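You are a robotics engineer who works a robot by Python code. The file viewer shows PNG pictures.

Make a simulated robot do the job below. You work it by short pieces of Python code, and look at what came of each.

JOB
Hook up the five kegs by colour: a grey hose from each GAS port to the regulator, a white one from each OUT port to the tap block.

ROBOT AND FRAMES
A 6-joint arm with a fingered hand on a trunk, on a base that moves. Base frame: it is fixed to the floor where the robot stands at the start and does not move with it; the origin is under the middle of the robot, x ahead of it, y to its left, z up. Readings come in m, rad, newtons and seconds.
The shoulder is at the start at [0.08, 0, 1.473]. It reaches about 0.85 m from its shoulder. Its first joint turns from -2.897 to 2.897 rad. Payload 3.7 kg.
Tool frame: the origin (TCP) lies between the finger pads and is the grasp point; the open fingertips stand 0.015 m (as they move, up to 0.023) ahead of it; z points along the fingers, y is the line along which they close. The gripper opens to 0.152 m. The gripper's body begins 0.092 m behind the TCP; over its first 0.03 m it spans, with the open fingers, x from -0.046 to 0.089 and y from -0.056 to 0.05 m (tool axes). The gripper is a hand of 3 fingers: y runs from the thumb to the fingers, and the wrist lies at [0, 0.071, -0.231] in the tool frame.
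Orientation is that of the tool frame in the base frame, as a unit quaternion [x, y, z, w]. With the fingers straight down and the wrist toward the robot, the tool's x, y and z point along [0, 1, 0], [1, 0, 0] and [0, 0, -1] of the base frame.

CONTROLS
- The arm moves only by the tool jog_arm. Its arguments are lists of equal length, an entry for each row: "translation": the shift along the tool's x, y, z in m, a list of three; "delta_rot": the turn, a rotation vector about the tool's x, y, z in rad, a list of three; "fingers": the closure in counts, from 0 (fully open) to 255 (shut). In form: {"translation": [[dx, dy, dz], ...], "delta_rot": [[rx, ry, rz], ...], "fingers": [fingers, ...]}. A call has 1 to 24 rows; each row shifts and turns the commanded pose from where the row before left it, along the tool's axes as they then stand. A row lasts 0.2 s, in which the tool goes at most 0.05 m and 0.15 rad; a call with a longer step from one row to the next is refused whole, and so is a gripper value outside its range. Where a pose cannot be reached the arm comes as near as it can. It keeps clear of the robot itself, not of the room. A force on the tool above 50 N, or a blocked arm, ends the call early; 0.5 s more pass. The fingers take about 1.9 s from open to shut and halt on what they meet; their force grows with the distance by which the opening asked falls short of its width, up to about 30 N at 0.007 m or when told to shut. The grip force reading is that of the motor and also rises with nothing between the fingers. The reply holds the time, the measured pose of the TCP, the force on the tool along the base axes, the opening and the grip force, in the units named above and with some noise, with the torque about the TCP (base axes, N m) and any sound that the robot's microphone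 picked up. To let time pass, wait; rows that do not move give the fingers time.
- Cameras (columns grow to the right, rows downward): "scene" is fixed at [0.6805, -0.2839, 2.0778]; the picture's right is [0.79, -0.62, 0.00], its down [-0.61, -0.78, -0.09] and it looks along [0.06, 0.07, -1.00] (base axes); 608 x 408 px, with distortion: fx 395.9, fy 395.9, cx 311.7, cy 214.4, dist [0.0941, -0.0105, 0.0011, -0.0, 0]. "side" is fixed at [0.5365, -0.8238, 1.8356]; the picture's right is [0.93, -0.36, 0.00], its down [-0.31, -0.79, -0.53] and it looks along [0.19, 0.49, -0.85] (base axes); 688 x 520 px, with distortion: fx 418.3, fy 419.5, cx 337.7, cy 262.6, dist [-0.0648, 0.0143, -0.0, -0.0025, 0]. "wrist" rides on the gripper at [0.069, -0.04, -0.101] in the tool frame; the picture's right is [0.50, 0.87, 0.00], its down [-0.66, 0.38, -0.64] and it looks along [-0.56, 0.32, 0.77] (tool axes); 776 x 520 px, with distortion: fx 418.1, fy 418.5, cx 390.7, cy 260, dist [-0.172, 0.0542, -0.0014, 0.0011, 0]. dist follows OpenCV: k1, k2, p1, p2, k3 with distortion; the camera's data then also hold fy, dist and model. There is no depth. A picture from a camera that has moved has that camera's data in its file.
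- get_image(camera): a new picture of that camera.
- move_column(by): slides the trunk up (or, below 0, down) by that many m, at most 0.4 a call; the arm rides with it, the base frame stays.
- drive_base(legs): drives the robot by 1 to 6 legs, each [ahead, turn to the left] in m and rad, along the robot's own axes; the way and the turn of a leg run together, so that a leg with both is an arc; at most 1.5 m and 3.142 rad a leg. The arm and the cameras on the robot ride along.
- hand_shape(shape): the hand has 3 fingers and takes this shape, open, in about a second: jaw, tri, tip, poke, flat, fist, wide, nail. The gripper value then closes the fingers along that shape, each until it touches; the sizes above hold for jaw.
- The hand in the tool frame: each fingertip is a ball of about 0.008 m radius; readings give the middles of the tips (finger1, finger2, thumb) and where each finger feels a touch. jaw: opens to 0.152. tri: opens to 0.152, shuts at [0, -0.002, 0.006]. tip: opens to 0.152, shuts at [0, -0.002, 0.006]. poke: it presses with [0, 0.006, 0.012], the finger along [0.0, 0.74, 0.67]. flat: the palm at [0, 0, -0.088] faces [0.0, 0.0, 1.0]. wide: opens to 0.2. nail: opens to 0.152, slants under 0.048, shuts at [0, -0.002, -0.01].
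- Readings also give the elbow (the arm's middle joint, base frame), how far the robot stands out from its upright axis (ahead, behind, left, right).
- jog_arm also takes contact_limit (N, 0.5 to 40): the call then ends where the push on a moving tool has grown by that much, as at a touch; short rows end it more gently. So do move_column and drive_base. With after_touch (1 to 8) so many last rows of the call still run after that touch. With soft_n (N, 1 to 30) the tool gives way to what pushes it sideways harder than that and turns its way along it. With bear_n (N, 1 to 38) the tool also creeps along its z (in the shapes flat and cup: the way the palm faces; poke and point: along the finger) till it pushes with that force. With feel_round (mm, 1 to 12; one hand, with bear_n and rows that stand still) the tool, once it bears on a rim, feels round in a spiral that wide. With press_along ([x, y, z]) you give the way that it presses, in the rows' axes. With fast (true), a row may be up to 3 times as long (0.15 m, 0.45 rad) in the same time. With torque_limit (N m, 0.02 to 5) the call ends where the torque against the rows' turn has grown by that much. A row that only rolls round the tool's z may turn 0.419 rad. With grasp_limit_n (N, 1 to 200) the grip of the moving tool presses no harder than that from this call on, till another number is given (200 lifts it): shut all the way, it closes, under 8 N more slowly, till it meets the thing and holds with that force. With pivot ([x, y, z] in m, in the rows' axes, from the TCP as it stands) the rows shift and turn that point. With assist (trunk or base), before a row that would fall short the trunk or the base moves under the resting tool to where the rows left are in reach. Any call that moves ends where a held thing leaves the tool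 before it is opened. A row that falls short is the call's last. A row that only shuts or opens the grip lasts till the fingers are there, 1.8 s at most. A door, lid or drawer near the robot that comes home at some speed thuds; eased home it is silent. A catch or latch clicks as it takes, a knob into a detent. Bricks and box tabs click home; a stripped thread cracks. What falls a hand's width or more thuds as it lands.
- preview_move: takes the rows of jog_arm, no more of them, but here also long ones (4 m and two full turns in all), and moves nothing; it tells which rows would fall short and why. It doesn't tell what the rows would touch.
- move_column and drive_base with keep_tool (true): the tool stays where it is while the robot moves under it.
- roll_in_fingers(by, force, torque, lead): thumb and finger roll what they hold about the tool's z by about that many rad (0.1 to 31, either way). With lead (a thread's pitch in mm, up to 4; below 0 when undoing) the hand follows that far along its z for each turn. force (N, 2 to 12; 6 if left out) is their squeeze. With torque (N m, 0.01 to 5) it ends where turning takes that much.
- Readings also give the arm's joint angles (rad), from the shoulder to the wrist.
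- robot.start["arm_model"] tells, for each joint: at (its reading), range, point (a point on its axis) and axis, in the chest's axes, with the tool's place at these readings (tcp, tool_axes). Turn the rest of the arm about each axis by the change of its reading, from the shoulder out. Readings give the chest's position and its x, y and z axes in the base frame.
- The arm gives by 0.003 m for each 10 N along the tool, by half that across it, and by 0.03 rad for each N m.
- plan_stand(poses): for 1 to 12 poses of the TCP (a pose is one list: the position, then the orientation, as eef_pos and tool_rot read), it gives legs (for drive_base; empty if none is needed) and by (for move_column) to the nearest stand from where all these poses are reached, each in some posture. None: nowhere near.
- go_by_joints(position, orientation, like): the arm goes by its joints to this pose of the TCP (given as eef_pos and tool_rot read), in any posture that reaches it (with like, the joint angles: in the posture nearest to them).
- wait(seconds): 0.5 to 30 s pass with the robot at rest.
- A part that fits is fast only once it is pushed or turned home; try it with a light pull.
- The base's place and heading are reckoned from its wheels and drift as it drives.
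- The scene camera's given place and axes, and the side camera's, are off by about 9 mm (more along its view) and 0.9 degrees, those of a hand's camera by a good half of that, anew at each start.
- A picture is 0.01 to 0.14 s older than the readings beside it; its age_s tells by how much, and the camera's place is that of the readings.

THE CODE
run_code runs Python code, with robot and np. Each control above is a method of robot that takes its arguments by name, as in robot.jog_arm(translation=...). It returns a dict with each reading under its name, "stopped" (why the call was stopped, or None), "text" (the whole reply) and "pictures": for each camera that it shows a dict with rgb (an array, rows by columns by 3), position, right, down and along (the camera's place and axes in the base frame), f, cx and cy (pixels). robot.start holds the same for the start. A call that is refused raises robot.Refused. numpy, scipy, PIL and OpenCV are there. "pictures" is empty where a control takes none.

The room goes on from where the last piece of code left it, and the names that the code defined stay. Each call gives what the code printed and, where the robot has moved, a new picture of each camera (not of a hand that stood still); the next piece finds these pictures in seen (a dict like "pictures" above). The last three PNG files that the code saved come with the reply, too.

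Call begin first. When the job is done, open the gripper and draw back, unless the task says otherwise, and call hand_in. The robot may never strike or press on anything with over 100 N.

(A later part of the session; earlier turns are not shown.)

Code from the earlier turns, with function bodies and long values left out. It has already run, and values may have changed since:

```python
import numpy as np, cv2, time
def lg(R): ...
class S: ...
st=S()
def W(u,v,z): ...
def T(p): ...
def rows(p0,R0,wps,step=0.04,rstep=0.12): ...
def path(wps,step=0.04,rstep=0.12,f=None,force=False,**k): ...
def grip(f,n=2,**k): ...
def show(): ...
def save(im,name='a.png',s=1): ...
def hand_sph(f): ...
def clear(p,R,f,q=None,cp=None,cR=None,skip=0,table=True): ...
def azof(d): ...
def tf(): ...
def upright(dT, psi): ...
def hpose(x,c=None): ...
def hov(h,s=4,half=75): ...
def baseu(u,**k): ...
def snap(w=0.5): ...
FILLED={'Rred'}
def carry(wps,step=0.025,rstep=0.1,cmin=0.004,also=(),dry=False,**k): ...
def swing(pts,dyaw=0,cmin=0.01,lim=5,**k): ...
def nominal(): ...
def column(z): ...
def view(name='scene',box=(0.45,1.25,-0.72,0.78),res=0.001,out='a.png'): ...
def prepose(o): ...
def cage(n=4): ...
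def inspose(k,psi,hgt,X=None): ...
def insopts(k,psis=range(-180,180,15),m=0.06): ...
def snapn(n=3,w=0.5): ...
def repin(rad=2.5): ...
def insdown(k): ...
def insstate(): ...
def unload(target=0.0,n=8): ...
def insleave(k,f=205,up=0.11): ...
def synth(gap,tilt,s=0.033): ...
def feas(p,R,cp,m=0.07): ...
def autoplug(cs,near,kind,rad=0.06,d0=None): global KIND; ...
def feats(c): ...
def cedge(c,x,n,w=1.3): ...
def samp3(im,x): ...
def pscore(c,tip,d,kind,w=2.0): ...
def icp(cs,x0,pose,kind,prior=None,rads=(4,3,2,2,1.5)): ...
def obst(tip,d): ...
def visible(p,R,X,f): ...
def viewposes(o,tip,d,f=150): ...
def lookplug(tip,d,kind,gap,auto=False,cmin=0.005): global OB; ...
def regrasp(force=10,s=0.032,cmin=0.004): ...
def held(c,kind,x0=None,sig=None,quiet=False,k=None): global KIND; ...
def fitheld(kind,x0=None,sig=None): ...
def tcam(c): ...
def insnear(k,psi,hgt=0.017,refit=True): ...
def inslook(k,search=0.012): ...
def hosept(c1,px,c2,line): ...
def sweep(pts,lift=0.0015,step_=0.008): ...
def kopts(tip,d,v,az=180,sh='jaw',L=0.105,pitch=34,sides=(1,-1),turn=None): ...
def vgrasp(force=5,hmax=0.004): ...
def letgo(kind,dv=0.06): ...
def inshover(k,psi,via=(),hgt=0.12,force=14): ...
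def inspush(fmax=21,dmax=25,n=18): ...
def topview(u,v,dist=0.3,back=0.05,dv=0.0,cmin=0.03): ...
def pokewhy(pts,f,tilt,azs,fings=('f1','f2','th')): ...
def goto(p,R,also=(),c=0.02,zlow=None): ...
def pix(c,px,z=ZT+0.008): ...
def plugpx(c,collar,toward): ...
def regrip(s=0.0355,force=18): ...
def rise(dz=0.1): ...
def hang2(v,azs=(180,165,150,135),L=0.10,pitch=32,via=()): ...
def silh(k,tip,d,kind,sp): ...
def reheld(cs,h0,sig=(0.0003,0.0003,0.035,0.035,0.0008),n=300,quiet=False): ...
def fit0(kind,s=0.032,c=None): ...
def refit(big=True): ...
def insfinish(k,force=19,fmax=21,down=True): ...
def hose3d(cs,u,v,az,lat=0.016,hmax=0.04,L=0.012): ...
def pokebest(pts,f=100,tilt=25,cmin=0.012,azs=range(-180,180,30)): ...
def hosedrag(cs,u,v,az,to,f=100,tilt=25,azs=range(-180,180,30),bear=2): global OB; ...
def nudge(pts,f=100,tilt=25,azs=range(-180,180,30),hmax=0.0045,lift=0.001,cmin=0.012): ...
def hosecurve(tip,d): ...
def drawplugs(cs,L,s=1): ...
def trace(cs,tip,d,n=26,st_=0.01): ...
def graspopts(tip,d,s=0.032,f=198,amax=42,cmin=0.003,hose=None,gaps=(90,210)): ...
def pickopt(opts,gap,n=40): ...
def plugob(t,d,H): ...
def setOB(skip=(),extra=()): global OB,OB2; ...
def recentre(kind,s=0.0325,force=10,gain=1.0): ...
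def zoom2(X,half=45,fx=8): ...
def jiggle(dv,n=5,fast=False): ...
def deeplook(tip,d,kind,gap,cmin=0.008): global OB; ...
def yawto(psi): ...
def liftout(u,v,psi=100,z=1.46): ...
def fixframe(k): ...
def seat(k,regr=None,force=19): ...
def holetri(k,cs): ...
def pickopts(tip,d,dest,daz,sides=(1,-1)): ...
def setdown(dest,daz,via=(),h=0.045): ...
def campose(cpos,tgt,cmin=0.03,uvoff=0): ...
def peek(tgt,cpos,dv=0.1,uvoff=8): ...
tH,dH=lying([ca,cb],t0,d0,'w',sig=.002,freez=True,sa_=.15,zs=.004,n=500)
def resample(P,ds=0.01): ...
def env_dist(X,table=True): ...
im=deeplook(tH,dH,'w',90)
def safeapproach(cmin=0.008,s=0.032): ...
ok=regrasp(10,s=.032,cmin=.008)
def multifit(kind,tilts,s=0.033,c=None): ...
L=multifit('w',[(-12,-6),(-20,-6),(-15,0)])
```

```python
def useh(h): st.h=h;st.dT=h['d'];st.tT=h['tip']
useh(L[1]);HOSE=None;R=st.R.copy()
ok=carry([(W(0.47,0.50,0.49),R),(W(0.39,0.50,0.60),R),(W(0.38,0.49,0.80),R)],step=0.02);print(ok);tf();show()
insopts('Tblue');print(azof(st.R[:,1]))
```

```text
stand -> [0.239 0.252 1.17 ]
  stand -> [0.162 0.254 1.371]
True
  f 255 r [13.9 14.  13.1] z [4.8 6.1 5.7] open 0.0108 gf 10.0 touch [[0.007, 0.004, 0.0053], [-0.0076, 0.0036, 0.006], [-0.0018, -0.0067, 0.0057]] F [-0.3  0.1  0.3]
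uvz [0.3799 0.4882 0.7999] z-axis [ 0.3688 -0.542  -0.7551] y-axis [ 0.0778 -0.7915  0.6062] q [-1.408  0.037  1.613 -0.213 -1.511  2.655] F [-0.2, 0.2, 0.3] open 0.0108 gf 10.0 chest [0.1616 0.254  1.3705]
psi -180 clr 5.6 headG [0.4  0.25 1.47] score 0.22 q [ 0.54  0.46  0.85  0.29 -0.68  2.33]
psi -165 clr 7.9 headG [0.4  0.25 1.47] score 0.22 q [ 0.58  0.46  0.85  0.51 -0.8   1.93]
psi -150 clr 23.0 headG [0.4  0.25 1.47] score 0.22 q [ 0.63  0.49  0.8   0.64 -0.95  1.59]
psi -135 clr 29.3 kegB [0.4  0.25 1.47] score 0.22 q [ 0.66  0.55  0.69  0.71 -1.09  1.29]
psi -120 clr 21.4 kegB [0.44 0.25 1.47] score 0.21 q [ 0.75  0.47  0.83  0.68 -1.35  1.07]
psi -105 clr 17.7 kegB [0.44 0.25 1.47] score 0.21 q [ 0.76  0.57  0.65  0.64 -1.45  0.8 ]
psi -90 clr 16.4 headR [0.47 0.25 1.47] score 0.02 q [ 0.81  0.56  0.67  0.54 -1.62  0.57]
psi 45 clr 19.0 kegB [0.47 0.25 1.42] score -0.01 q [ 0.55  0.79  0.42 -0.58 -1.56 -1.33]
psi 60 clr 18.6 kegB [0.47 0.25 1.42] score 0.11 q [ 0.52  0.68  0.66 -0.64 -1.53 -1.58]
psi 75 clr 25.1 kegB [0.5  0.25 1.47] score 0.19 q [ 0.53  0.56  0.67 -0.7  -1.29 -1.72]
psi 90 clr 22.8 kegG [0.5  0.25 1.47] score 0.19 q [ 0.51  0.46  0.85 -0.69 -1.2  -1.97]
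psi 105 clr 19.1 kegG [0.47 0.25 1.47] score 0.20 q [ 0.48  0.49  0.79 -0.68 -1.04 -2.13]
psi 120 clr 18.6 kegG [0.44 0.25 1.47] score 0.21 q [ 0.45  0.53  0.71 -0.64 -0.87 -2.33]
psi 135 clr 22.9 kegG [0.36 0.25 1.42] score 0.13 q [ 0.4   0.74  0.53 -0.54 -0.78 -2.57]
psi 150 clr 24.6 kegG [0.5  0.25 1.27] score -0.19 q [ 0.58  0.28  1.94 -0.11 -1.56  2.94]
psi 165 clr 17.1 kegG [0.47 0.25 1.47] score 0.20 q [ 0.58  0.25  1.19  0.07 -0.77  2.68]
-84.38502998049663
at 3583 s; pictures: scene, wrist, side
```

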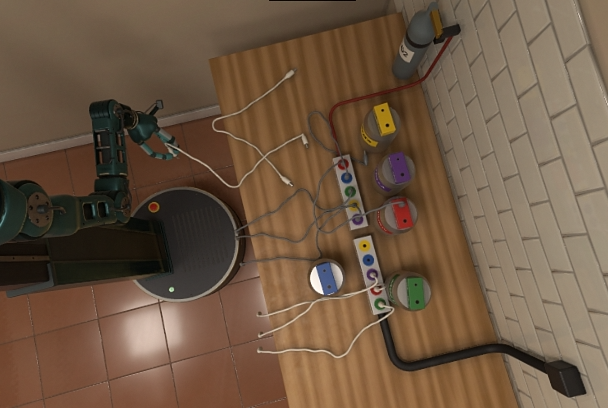

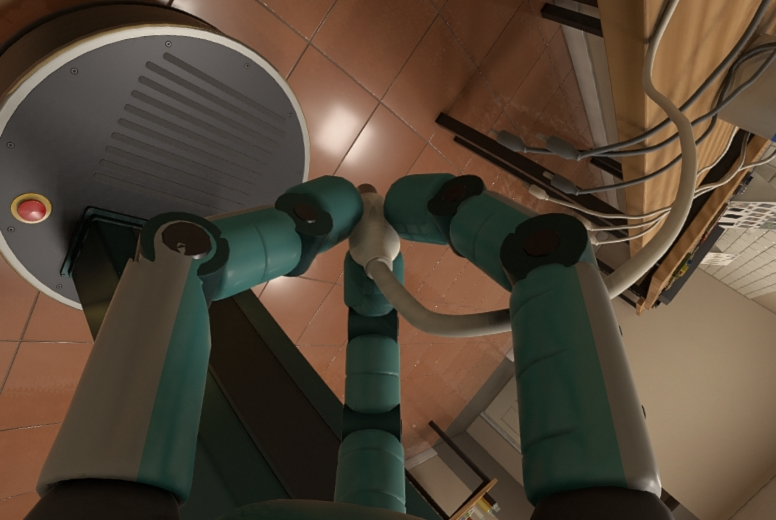

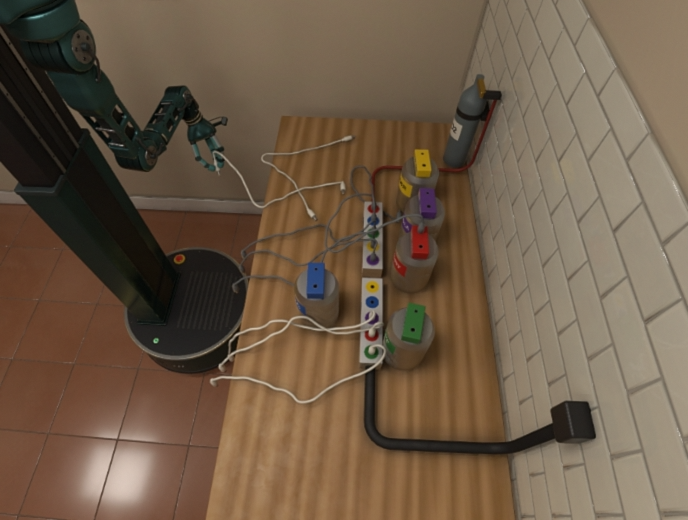

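```python
R=upright(st.dT,-110)
ok=carry([(W(0.44,0.46,0.92),R)],step=0.02);print(ok);nominal()
if st.cp[2]<1.46: column(1.473)
baseu(0.10,keep_tool=True)
ok=swing([W(0.60,0.44,1.08),W(0.70,0.43,1.25),W(0.70,0.42,1.46)],dyaw=-25,sp=0.025,lim=None);tf();cage()
save(zoom2(W(0.68,0.36,0.9),70,5),'a.png')
```

```text
True
swing end [0.699 0.419 1.46 ] tilt 36.0 q [-0.38  1.08  2.05  0.09 -1.86  2.66] F [-1.  -0.1  0.2]
  f 255 r [12.5 14.  12.2] z [5.1 6.1 6.3] open 0.0104 gf 9.6 touch [[0.0053, 0.005, 0.0043], [-0.0078, 0.0038, 0.0056], [-0.001, -0.0072, 0.0061]] F [-1.  -0.1  0.2]
cage centre [-1.4  0.5] R 7.6 gaps [126. 116. 118.] gf 9.9
at 3602 s; pictures: scene, wrist, side, a.png
```

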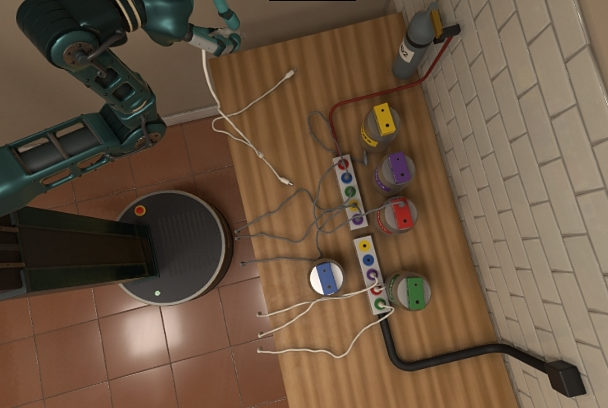

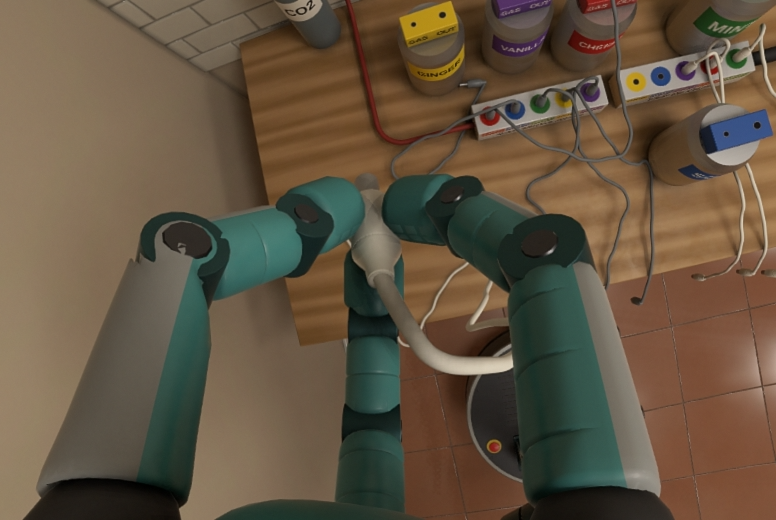

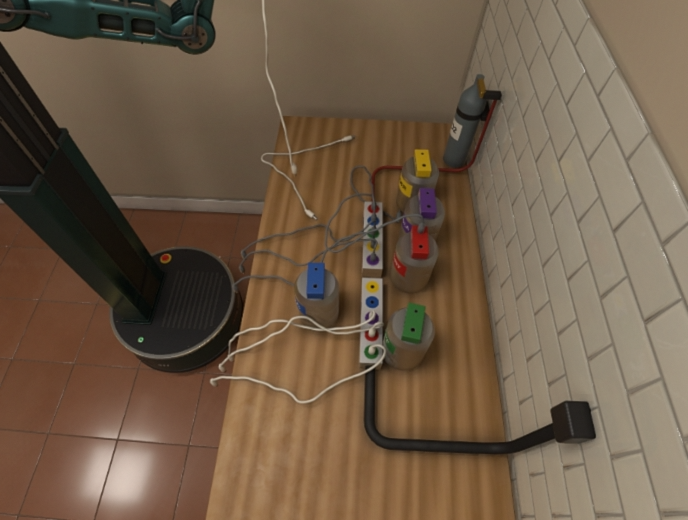

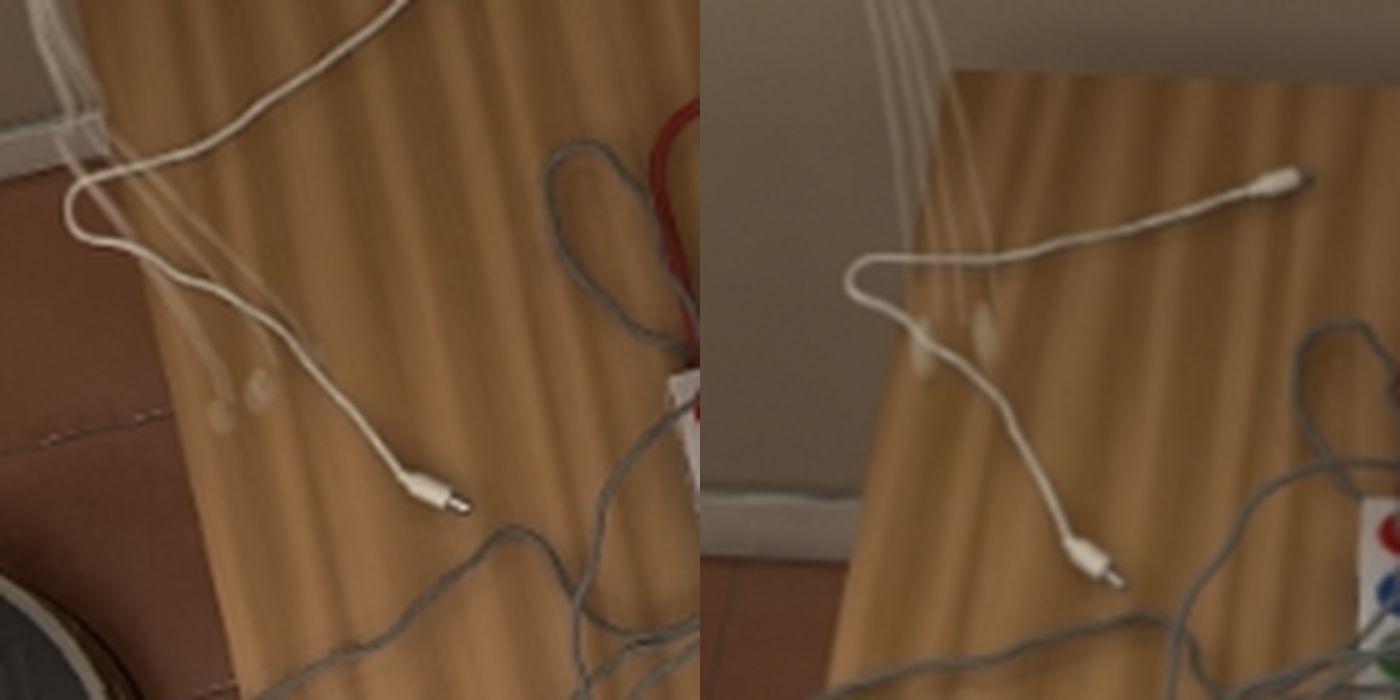

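```python
baseu(-0.15)
dy=yawto(-135);print(dy)
ok=swing([W(0.47,0.05,1.46)],dyaw=dy,sp=0.02,lim=None);snap(3)
ok=swing([W(0.47,0.05,1.04)],sp=0.02,lim=None);snap(3);tf();refit();save(hov(st.h),'b.png')
save(zoom2(W(0.55,0.0,0.8),70,5),'a.png')
```

```text
0
swing end [0.47  0.049 1.46 ] tilt 40.0 q [ 0.43  1.06  1.98  0.6  -1.86  2.17] F [-0.8 -1.4 -0.2]
swing end [0.47  0.051 1.04 ] tilt 0.0 q [ 0.4   0.7   1.15  0.52 -1.44  1.88] F [-0.7 -0.4 -0.6]
  f 255 r [13.5 13.3 13. ] z [5.4 6.  5.6] open 0.0113 gf 10.5 touch [[0.0075, 0.0051, 0.0051], [-0.0065, 0.0038, 0.0044], [0.0018, -0.0076, 0.007]] F [-0.   0.1 -0.5]
reheld: sc 65.3 rms 0.46 n 130 pin 35 centre 0.9 1.2 tilt 3.0 -8.0 s 32.7 moved [-0.  0.  0.]
at 3626 s; pictures: scene, wrist, side, b.png, a.png
```

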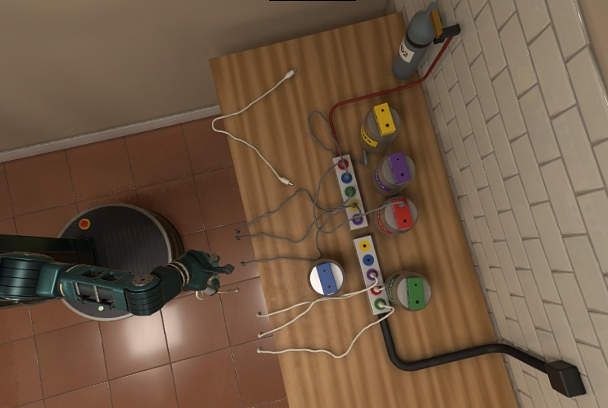

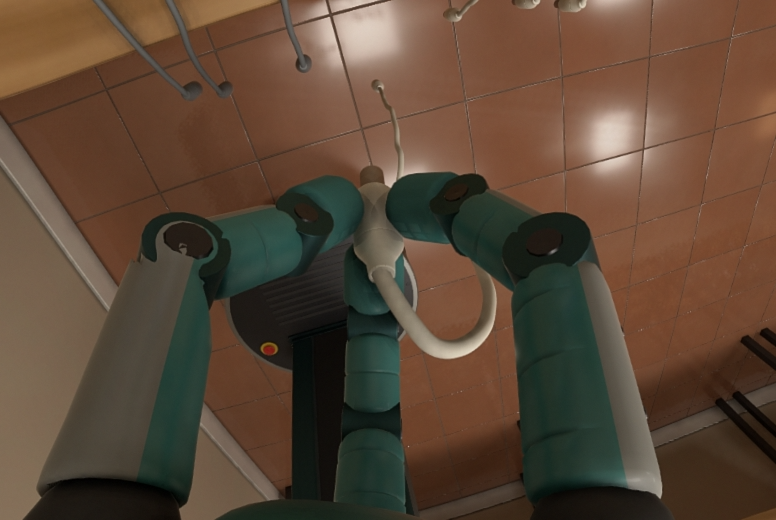

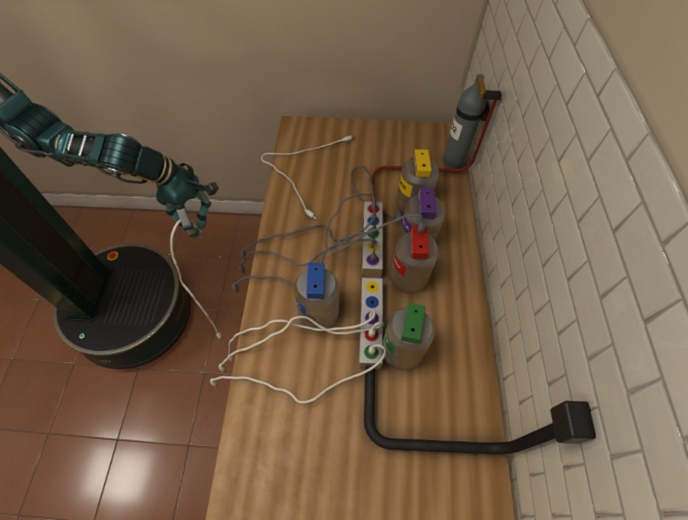

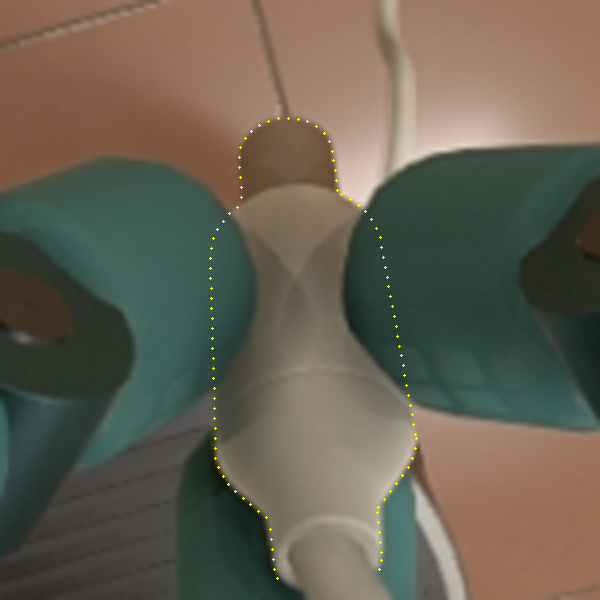

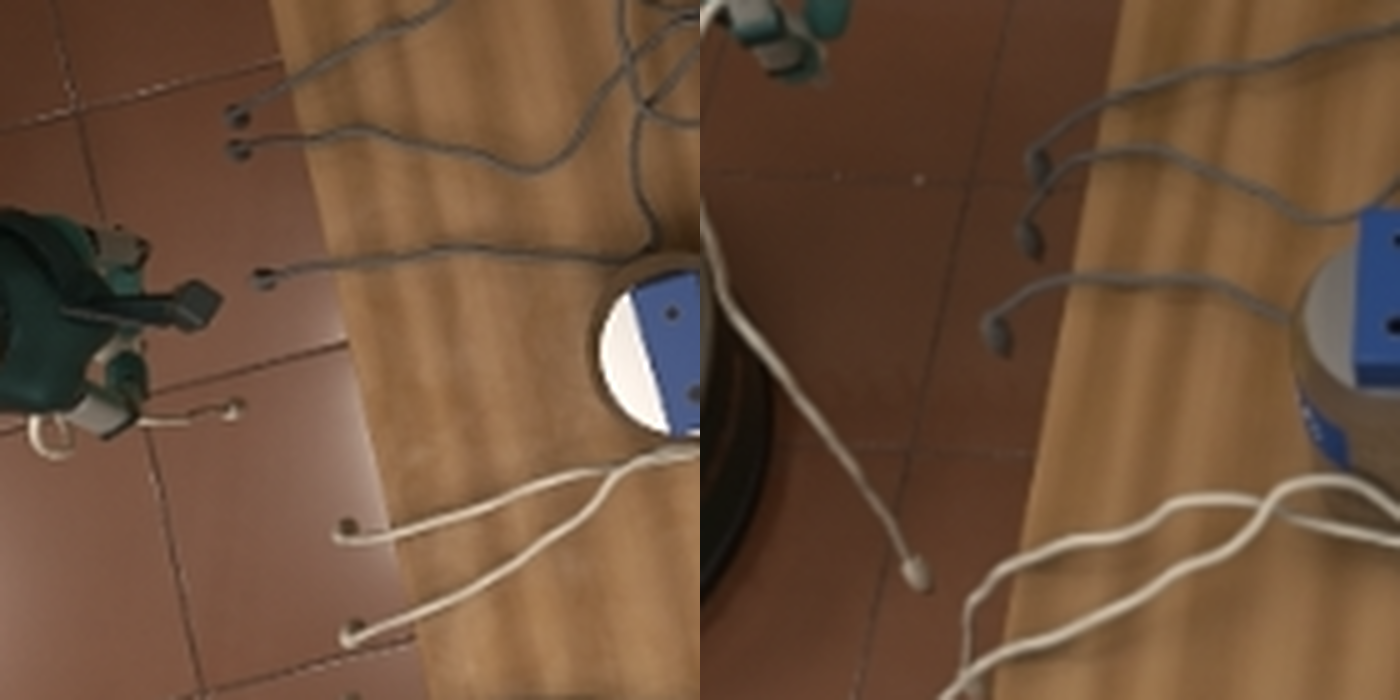

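```python
import re
ALL=''.join(open(f'/workdir/runs/start0/lib{i}.py').read()+'\n' for i in range(1,10))
def last(n):
    ms=list(re.finditer(r'^def '+n+r'\(.*?(?=^\S)',ALL+'\nEND',flags=re.M|re.S))
    return ms[-1].group(0) if ms else n+' none\n'
for n in ['carry','plan_carry','do_shift','feas','inspose','insopts','inshover','inslook','insnear','insdown','insstate','inspush','insleave','refit','setOB','regrip','goto','topview','stand','baseu']:
    print(last(n))
```

```text
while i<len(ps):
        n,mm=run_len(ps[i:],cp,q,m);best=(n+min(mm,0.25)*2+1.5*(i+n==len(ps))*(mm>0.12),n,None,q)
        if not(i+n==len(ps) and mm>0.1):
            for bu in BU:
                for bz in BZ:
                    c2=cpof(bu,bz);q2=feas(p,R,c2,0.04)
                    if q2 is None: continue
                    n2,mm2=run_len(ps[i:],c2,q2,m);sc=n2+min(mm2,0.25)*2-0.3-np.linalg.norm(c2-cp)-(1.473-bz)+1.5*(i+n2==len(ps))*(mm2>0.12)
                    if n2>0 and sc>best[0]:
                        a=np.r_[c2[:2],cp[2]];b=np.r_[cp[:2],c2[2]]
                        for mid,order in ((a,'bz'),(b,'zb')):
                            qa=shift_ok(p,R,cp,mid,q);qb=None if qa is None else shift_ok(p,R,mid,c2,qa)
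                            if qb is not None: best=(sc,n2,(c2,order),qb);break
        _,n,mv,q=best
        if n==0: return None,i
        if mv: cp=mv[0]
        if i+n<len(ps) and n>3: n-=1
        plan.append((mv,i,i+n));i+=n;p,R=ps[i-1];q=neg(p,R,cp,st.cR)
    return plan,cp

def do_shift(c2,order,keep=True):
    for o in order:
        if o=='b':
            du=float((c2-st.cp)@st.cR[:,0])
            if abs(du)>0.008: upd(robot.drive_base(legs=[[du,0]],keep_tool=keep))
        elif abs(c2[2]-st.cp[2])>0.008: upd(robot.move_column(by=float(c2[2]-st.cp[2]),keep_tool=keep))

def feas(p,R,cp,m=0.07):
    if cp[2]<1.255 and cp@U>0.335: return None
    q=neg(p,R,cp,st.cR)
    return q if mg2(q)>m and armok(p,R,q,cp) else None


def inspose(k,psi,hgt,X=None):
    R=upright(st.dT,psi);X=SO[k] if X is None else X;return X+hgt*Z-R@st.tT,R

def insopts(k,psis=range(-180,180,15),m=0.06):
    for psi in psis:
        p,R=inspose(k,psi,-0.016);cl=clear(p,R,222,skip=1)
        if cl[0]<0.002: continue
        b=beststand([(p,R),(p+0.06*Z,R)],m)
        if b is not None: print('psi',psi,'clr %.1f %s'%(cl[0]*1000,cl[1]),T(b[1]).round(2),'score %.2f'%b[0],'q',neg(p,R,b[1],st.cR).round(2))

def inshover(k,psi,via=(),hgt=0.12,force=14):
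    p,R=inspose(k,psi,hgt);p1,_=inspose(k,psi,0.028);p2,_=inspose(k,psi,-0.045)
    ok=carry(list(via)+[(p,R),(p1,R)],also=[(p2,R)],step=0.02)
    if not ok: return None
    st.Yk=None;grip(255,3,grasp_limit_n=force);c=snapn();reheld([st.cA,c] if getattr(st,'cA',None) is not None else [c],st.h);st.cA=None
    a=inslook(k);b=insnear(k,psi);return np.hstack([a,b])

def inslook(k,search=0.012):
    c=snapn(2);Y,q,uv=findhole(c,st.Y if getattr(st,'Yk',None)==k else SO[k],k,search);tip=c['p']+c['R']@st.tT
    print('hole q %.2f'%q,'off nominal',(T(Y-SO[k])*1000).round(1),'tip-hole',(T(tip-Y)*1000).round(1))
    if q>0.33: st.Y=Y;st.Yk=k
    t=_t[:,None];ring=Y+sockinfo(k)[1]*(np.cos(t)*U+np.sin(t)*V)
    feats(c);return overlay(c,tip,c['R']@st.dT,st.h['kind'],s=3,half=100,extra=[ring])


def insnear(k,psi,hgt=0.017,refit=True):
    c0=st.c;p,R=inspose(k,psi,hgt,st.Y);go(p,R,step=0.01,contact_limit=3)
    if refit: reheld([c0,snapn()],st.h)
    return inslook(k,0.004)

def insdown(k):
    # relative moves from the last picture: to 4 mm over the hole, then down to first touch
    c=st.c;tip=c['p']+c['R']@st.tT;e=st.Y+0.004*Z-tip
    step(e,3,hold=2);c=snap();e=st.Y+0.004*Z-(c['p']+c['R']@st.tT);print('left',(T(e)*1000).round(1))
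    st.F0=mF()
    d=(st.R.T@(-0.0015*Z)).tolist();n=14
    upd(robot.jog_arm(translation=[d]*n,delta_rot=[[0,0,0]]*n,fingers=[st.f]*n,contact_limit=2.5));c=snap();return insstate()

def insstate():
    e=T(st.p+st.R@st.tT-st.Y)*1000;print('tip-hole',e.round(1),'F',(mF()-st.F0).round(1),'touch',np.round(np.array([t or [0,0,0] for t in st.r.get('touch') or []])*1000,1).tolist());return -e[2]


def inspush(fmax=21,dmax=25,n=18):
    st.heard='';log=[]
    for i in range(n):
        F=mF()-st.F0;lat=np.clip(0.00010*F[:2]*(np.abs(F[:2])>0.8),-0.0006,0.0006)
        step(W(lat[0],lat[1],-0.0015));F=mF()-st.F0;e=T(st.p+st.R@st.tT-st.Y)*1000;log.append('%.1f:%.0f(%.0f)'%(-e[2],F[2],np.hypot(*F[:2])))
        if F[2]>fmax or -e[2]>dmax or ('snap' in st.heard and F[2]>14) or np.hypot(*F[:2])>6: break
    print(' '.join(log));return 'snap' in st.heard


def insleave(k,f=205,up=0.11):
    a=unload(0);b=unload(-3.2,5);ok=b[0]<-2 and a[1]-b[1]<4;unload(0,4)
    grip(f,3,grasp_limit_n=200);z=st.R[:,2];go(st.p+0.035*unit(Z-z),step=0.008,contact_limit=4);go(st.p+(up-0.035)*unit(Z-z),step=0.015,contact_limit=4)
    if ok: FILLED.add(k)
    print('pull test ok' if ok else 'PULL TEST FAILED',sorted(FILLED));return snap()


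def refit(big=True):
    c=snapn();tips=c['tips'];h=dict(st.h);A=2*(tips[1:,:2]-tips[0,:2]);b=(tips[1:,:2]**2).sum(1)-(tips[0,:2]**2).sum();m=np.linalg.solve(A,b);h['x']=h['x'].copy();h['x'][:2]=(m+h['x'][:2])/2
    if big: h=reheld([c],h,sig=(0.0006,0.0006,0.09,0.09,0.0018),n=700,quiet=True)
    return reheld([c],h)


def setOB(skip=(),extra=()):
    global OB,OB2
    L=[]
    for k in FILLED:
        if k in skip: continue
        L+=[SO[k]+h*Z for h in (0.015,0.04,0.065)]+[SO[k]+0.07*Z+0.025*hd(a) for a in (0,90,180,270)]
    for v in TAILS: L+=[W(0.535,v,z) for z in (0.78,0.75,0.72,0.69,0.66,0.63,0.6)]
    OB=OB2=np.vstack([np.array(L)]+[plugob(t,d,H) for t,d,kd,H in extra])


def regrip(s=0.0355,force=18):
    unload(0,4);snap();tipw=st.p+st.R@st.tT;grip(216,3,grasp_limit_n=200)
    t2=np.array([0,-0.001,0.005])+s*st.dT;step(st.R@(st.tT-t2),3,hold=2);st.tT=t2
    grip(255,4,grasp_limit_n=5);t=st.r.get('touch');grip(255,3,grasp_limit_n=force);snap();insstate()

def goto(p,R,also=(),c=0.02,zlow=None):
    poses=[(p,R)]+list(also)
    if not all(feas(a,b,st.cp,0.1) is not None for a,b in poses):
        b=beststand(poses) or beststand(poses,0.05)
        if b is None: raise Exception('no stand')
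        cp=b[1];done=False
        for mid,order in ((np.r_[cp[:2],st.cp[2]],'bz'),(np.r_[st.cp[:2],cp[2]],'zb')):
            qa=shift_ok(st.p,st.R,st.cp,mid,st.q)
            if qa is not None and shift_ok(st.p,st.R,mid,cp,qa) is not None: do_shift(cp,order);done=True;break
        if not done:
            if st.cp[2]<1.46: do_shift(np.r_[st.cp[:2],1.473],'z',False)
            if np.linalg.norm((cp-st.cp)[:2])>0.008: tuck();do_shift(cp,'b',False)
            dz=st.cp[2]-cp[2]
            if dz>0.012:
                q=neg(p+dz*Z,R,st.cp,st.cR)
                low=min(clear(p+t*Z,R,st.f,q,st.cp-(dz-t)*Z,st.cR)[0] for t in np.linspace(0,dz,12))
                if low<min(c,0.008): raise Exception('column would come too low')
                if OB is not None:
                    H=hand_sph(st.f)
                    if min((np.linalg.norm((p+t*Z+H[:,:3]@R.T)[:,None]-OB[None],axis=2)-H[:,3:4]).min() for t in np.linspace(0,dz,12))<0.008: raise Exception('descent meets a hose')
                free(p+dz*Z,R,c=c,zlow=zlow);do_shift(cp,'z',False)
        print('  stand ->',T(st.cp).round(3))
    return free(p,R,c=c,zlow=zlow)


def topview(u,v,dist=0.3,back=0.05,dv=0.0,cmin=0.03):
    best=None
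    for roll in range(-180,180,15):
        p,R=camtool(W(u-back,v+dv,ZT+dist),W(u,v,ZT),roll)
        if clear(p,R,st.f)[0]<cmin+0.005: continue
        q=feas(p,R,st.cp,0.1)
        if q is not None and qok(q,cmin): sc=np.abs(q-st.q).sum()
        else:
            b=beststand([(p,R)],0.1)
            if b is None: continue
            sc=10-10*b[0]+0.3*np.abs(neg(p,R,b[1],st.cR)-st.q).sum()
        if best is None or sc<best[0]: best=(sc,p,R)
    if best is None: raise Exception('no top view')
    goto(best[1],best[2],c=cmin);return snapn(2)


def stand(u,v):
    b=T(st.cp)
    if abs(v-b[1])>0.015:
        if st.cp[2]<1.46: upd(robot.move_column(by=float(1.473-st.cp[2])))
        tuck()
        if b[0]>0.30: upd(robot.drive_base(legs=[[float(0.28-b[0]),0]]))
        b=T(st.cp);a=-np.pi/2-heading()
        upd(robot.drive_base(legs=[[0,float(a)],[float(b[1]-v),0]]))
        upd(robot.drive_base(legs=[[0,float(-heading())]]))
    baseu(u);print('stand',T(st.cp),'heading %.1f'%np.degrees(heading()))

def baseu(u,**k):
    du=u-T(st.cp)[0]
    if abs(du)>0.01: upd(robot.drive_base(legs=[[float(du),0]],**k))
at 3626 s; pictures: none, as the robot has not moved
```

```python
for n in ['vpose','vhover','vgrasp','kopts','swing_wps','swing','nominal','column','hangposes','hang','hang2','letgo','graspopts','pickopt','prepose','lookplug','regrasp','recentre','fit0','hosecurve','obst','plugob','rise','relook','nudge','hosedrag','pokebest','ue','plugat']:
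    print(last(n))
```

```text
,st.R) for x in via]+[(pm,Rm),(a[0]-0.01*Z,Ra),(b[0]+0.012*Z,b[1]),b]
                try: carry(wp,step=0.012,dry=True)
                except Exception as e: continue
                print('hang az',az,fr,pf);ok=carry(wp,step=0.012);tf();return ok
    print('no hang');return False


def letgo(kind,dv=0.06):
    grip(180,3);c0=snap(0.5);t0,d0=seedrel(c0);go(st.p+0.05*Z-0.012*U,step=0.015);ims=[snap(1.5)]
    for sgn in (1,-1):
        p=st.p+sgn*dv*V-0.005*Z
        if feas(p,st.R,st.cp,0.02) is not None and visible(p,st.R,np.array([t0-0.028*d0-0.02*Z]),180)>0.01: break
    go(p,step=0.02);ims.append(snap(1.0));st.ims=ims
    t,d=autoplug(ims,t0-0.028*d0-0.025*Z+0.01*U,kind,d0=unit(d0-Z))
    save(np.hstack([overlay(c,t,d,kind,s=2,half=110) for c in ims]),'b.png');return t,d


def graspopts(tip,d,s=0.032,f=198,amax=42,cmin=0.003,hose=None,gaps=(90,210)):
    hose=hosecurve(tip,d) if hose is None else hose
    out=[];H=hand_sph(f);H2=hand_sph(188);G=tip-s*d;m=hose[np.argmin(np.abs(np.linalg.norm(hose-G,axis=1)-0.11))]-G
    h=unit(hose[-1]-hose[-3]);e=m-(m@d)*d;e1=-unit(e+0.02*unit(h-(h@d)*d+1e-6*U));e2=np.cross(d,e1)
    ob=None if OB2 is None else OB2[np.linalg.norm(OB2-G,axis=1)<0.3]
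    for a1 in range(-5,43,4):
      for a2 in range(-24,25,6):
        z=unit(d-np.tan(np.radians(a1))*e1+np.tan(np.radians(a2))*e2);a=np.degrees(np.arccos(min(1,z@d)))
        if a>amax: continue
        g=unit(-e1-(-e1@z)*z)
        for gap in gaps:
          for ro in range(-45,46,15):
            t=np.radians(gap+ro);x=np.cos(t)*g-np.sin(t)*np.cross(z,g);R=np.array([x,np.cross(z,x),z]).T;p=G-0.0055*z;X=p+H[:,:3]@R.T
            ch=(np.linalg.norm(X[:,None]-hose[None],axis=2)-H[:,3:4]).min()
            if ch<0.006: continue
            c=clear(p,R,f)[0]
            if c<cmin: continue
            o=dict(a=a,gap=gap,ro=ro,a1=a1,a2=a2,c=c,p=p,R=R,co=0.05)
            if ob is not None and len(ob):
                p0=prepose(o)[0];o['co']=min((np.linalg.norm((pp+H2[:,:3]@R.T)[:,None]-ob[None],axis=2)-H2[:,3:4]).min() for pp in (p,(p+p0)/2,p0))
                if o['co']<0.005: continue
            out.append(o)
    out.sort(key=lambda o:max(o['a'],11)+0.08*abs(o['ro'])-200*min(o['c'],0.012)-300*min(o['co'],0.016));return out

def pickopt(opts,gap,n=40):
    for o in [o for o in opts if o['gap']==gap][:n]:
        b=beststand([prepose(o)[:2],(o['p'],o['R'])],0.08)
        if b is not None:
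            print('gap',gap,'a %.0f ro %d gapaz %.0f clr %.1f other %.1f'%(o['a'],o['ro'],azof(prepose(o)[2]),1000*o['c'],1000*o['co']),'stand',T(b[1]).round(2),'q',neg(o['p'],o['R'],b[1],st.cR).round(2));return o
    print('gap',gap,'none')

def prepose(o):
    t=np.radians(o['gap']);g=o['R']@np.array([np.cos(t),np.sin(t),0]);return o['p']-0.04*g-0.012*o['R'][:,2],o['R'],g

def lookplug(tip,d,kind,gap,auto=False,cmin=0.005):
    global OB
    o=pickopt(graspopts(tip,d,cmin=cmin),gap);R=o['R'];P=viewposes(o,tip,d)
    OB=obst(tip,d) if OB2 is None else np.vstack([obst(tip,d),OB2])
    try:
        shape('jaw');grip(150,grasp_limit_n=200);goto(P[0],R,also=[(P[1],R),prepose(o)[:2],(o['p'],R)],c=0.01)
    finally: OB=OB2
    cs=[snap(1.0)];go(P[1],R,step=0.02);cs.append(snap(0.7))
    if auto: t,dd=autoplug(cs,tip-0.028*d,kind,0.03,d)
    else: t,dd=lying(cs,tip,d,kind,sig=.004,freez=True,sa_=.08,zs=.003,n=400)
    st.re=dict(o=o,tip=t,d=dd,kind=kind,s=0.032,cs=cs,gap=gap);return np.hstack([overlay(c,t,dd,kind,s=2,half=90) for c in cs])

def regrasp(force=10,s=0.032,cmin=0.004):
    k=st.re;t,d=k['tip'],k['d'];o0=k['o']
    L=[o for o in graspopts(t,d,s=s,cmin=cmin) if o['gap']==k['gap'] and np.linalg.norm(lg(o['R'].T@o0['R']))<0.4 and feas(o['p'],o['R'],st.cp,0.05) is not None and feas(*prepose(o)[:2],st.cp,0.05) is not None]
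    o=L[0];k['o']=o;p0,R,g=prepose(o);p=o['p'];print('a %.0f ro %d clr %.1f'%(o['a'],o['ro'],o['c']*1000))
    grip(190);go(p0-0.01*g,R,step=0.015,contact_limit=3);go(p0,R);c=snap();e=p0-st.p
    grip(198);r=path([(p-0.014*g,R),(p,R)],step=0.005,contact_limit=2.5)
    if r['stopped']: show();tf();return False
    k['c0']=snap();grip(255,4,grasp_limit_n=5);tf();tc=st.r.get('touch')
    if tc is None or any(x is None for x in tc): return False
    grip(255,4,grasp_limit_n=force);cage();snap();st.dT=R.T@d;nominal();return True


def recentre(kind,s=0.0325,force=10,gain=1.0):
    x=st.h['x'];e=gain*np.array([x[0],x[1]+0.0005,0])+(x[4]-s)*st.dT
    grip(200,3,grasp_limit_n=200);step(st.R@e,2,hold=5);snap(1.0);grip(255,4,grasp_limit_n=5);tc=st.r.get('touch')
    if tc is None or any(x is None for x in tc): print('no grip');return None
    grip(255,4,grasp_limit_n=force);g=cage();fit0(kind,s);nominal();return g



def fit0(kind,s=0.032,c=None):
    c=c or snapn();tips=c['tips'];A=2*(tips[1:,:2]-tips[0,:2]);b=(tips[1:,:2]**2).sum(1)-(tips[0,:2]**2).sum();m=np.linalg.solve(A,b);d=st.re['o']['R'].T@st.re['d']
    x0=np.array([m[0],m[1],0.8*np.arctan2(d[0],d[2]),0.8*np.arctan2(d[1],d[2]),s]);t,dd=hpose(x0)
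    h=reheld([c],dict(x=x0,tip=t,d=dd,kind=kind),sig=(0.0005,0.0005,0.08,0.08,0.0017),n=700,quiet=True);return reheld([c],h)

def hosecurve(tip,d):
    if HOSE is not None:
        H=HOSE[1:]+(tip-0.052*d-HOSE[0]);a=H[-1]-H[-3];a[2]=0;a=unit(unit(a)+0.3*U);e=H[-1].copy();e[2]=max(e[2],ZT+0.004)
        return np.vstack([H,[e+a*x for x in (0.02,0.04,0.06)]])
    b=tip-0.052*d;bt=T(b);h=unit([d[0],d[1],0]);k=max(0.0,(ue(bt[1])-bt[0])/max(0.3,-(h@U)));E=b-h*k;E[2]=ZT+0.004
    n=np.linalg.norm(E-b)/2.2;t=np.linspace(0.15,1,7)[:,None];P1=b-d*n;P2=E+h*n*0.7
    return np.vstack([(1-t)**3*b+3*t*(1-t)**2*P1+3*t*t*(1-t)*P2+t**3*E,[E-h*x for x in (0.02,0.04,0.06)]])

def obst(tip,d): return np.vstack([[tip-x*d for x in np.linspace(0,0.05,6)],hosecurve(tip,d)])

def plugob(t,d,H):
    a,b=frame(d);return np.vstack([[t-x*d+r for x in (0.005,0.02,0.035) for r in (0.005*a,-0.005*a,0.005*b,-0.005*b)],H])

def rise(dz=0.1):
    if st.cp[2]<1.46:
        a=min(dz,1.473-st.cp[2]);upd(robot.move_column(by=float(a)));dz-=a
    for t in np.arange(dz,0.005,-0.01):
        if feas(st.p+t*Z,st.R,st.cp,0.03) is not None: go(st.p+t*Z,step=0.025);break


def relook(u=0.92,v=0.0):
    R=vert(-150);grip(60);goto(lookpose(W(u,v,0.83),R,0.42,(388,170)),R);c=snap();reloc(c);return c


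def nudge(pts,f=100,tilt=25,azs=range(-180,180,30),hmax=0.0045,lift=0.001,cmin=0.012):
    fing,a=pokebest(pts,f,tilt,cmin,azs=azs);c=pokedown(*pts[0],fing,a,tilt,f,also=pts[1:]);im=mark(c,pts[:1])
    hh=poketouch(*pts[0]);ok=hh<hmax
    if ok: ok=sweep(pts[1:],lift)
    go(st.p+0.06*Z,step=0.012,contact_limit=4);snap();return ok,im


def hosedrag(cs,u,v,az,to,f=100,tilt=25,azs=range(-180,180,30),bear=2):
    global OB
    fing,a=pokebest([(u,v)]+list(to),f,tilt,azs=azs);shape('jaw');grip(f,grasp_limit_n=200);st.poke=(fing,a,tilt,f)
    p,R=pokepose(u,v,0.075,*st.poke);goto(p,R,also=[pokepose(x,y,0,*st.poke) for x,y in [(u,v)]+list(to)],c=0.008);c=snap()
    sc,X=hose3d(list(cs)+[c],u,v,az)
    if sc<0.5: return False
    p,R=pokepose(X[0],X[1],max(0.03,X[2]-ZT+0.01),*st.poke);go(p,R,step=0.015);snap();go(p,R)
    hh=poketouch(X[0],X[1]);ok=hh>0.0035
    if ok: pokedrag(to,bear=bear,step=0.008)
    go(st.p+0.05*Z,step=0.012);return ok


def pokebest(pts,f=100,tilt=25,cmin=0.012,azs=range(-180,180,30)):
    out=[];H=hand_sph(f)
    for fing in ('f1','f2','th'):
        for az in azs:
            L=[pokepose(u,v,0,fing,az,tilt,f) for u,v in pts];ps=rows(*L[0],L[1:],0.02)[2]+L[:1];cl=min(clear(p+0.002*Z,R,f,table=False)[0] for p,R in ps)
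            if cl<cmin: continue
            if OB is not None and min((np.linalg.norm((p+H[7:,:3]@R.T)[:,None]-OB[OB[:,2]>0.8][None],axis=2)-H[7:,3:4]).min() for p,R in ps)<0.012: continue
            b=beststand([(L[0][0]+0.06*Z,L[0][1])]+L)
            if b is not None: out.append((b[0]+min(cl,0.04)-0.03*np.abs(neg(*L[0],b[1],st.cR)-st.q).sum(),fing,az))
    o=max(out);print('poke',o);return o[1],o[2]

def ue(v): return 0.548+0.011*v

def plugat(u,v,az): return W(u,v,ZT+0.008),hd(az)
at 3626 s; pictures: none, as the robot has not moved
```

```python
setOB();print(sorted(FILLED),T(st.p).round(3),T(st.cp).round(3),st.f,azof(st.R[:,1]))
insopts('Tblue',range(-180,-100,15))
snap();view('scene',(0.3,1.25,-0.5,0.78))
```

```text
['R1', 'Rblue', 'Rgreen', 'Rpurple', 'Rred', 'Ryellow', 'Tgreen', 'Tpurple', 'Tred'] [0.471 0.051 1.04 ] [-0.144  0.26   1.471] 255 -135.2559849632812
psi -150 clr 2.9 headG [0.47 0.24 1.47] score 0.12 q [ 0.72  0.5   0.82  0.58 -1.24  1.72]
psi -135 clr 26.4 kegG [0.47 0.24 1.47] score 0.12 q [ 0.72  0.55  0.72  0.58 -1.34  1.48]
psi -120 clr 24.4 kegG [0.47 0.24 1.47] score 0.12 q [ 0.71  0.61  0.61  0.54 -1.42  1.24]
psi -105 clr 11.4 kegR [0.47 0.24 1.47] score -0.00 q [ 0.7   0.68  0.48  0.48 -1.48  1.01]
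at 3627 s; pictures: scene, wrist, side, a.png
```

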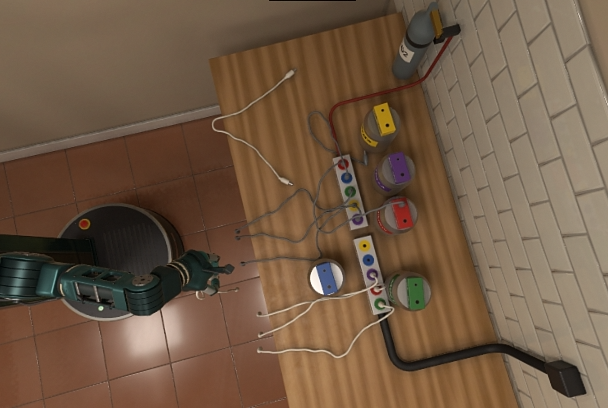

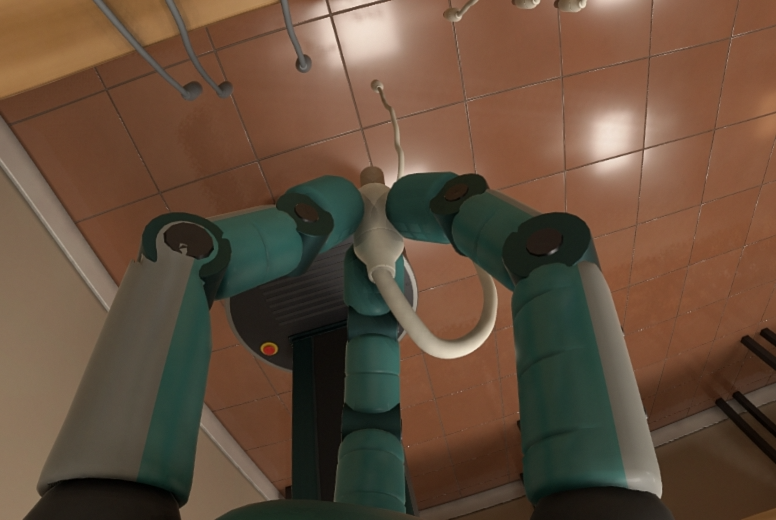

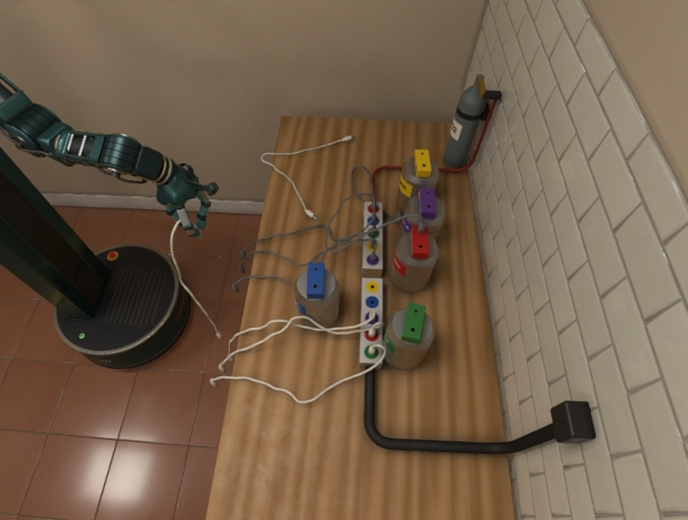

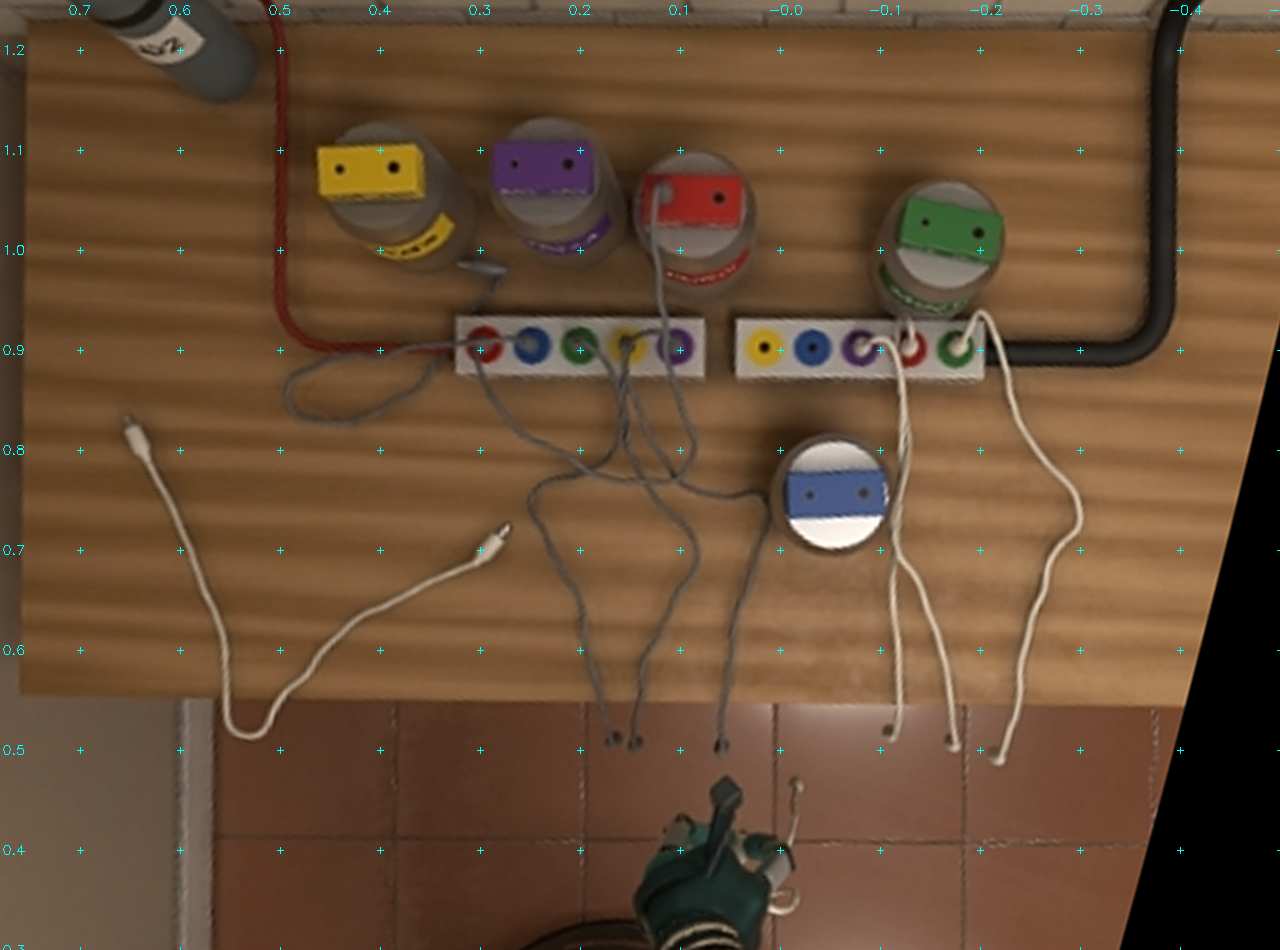

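```python
R=upright(st.dT,-140)
ok=carry([(W(0.55,0.07,1.03),R),(W(0.66,0.085,1.02),R),(W(0.80,0.085,1.01),R)],step=0.02,also=[inspose('Tblue',-135,0.03)])
print(ok,T(st.p).round(3),T(st.cp).round(3));snap(1.0);view('scene',(0.3,1.25,-0.5,0.78))
```

```text
stand -> [0.077 0.255 1.472]
  stand -> [0.276 0.249 1.47 ]
  stand -> [0.437 0.243 1.472]
True [0.798 0.085 1.011] [0.437 0.243 1.472]
at 3650 s; pictures: scene, wrist, side, a.png
```

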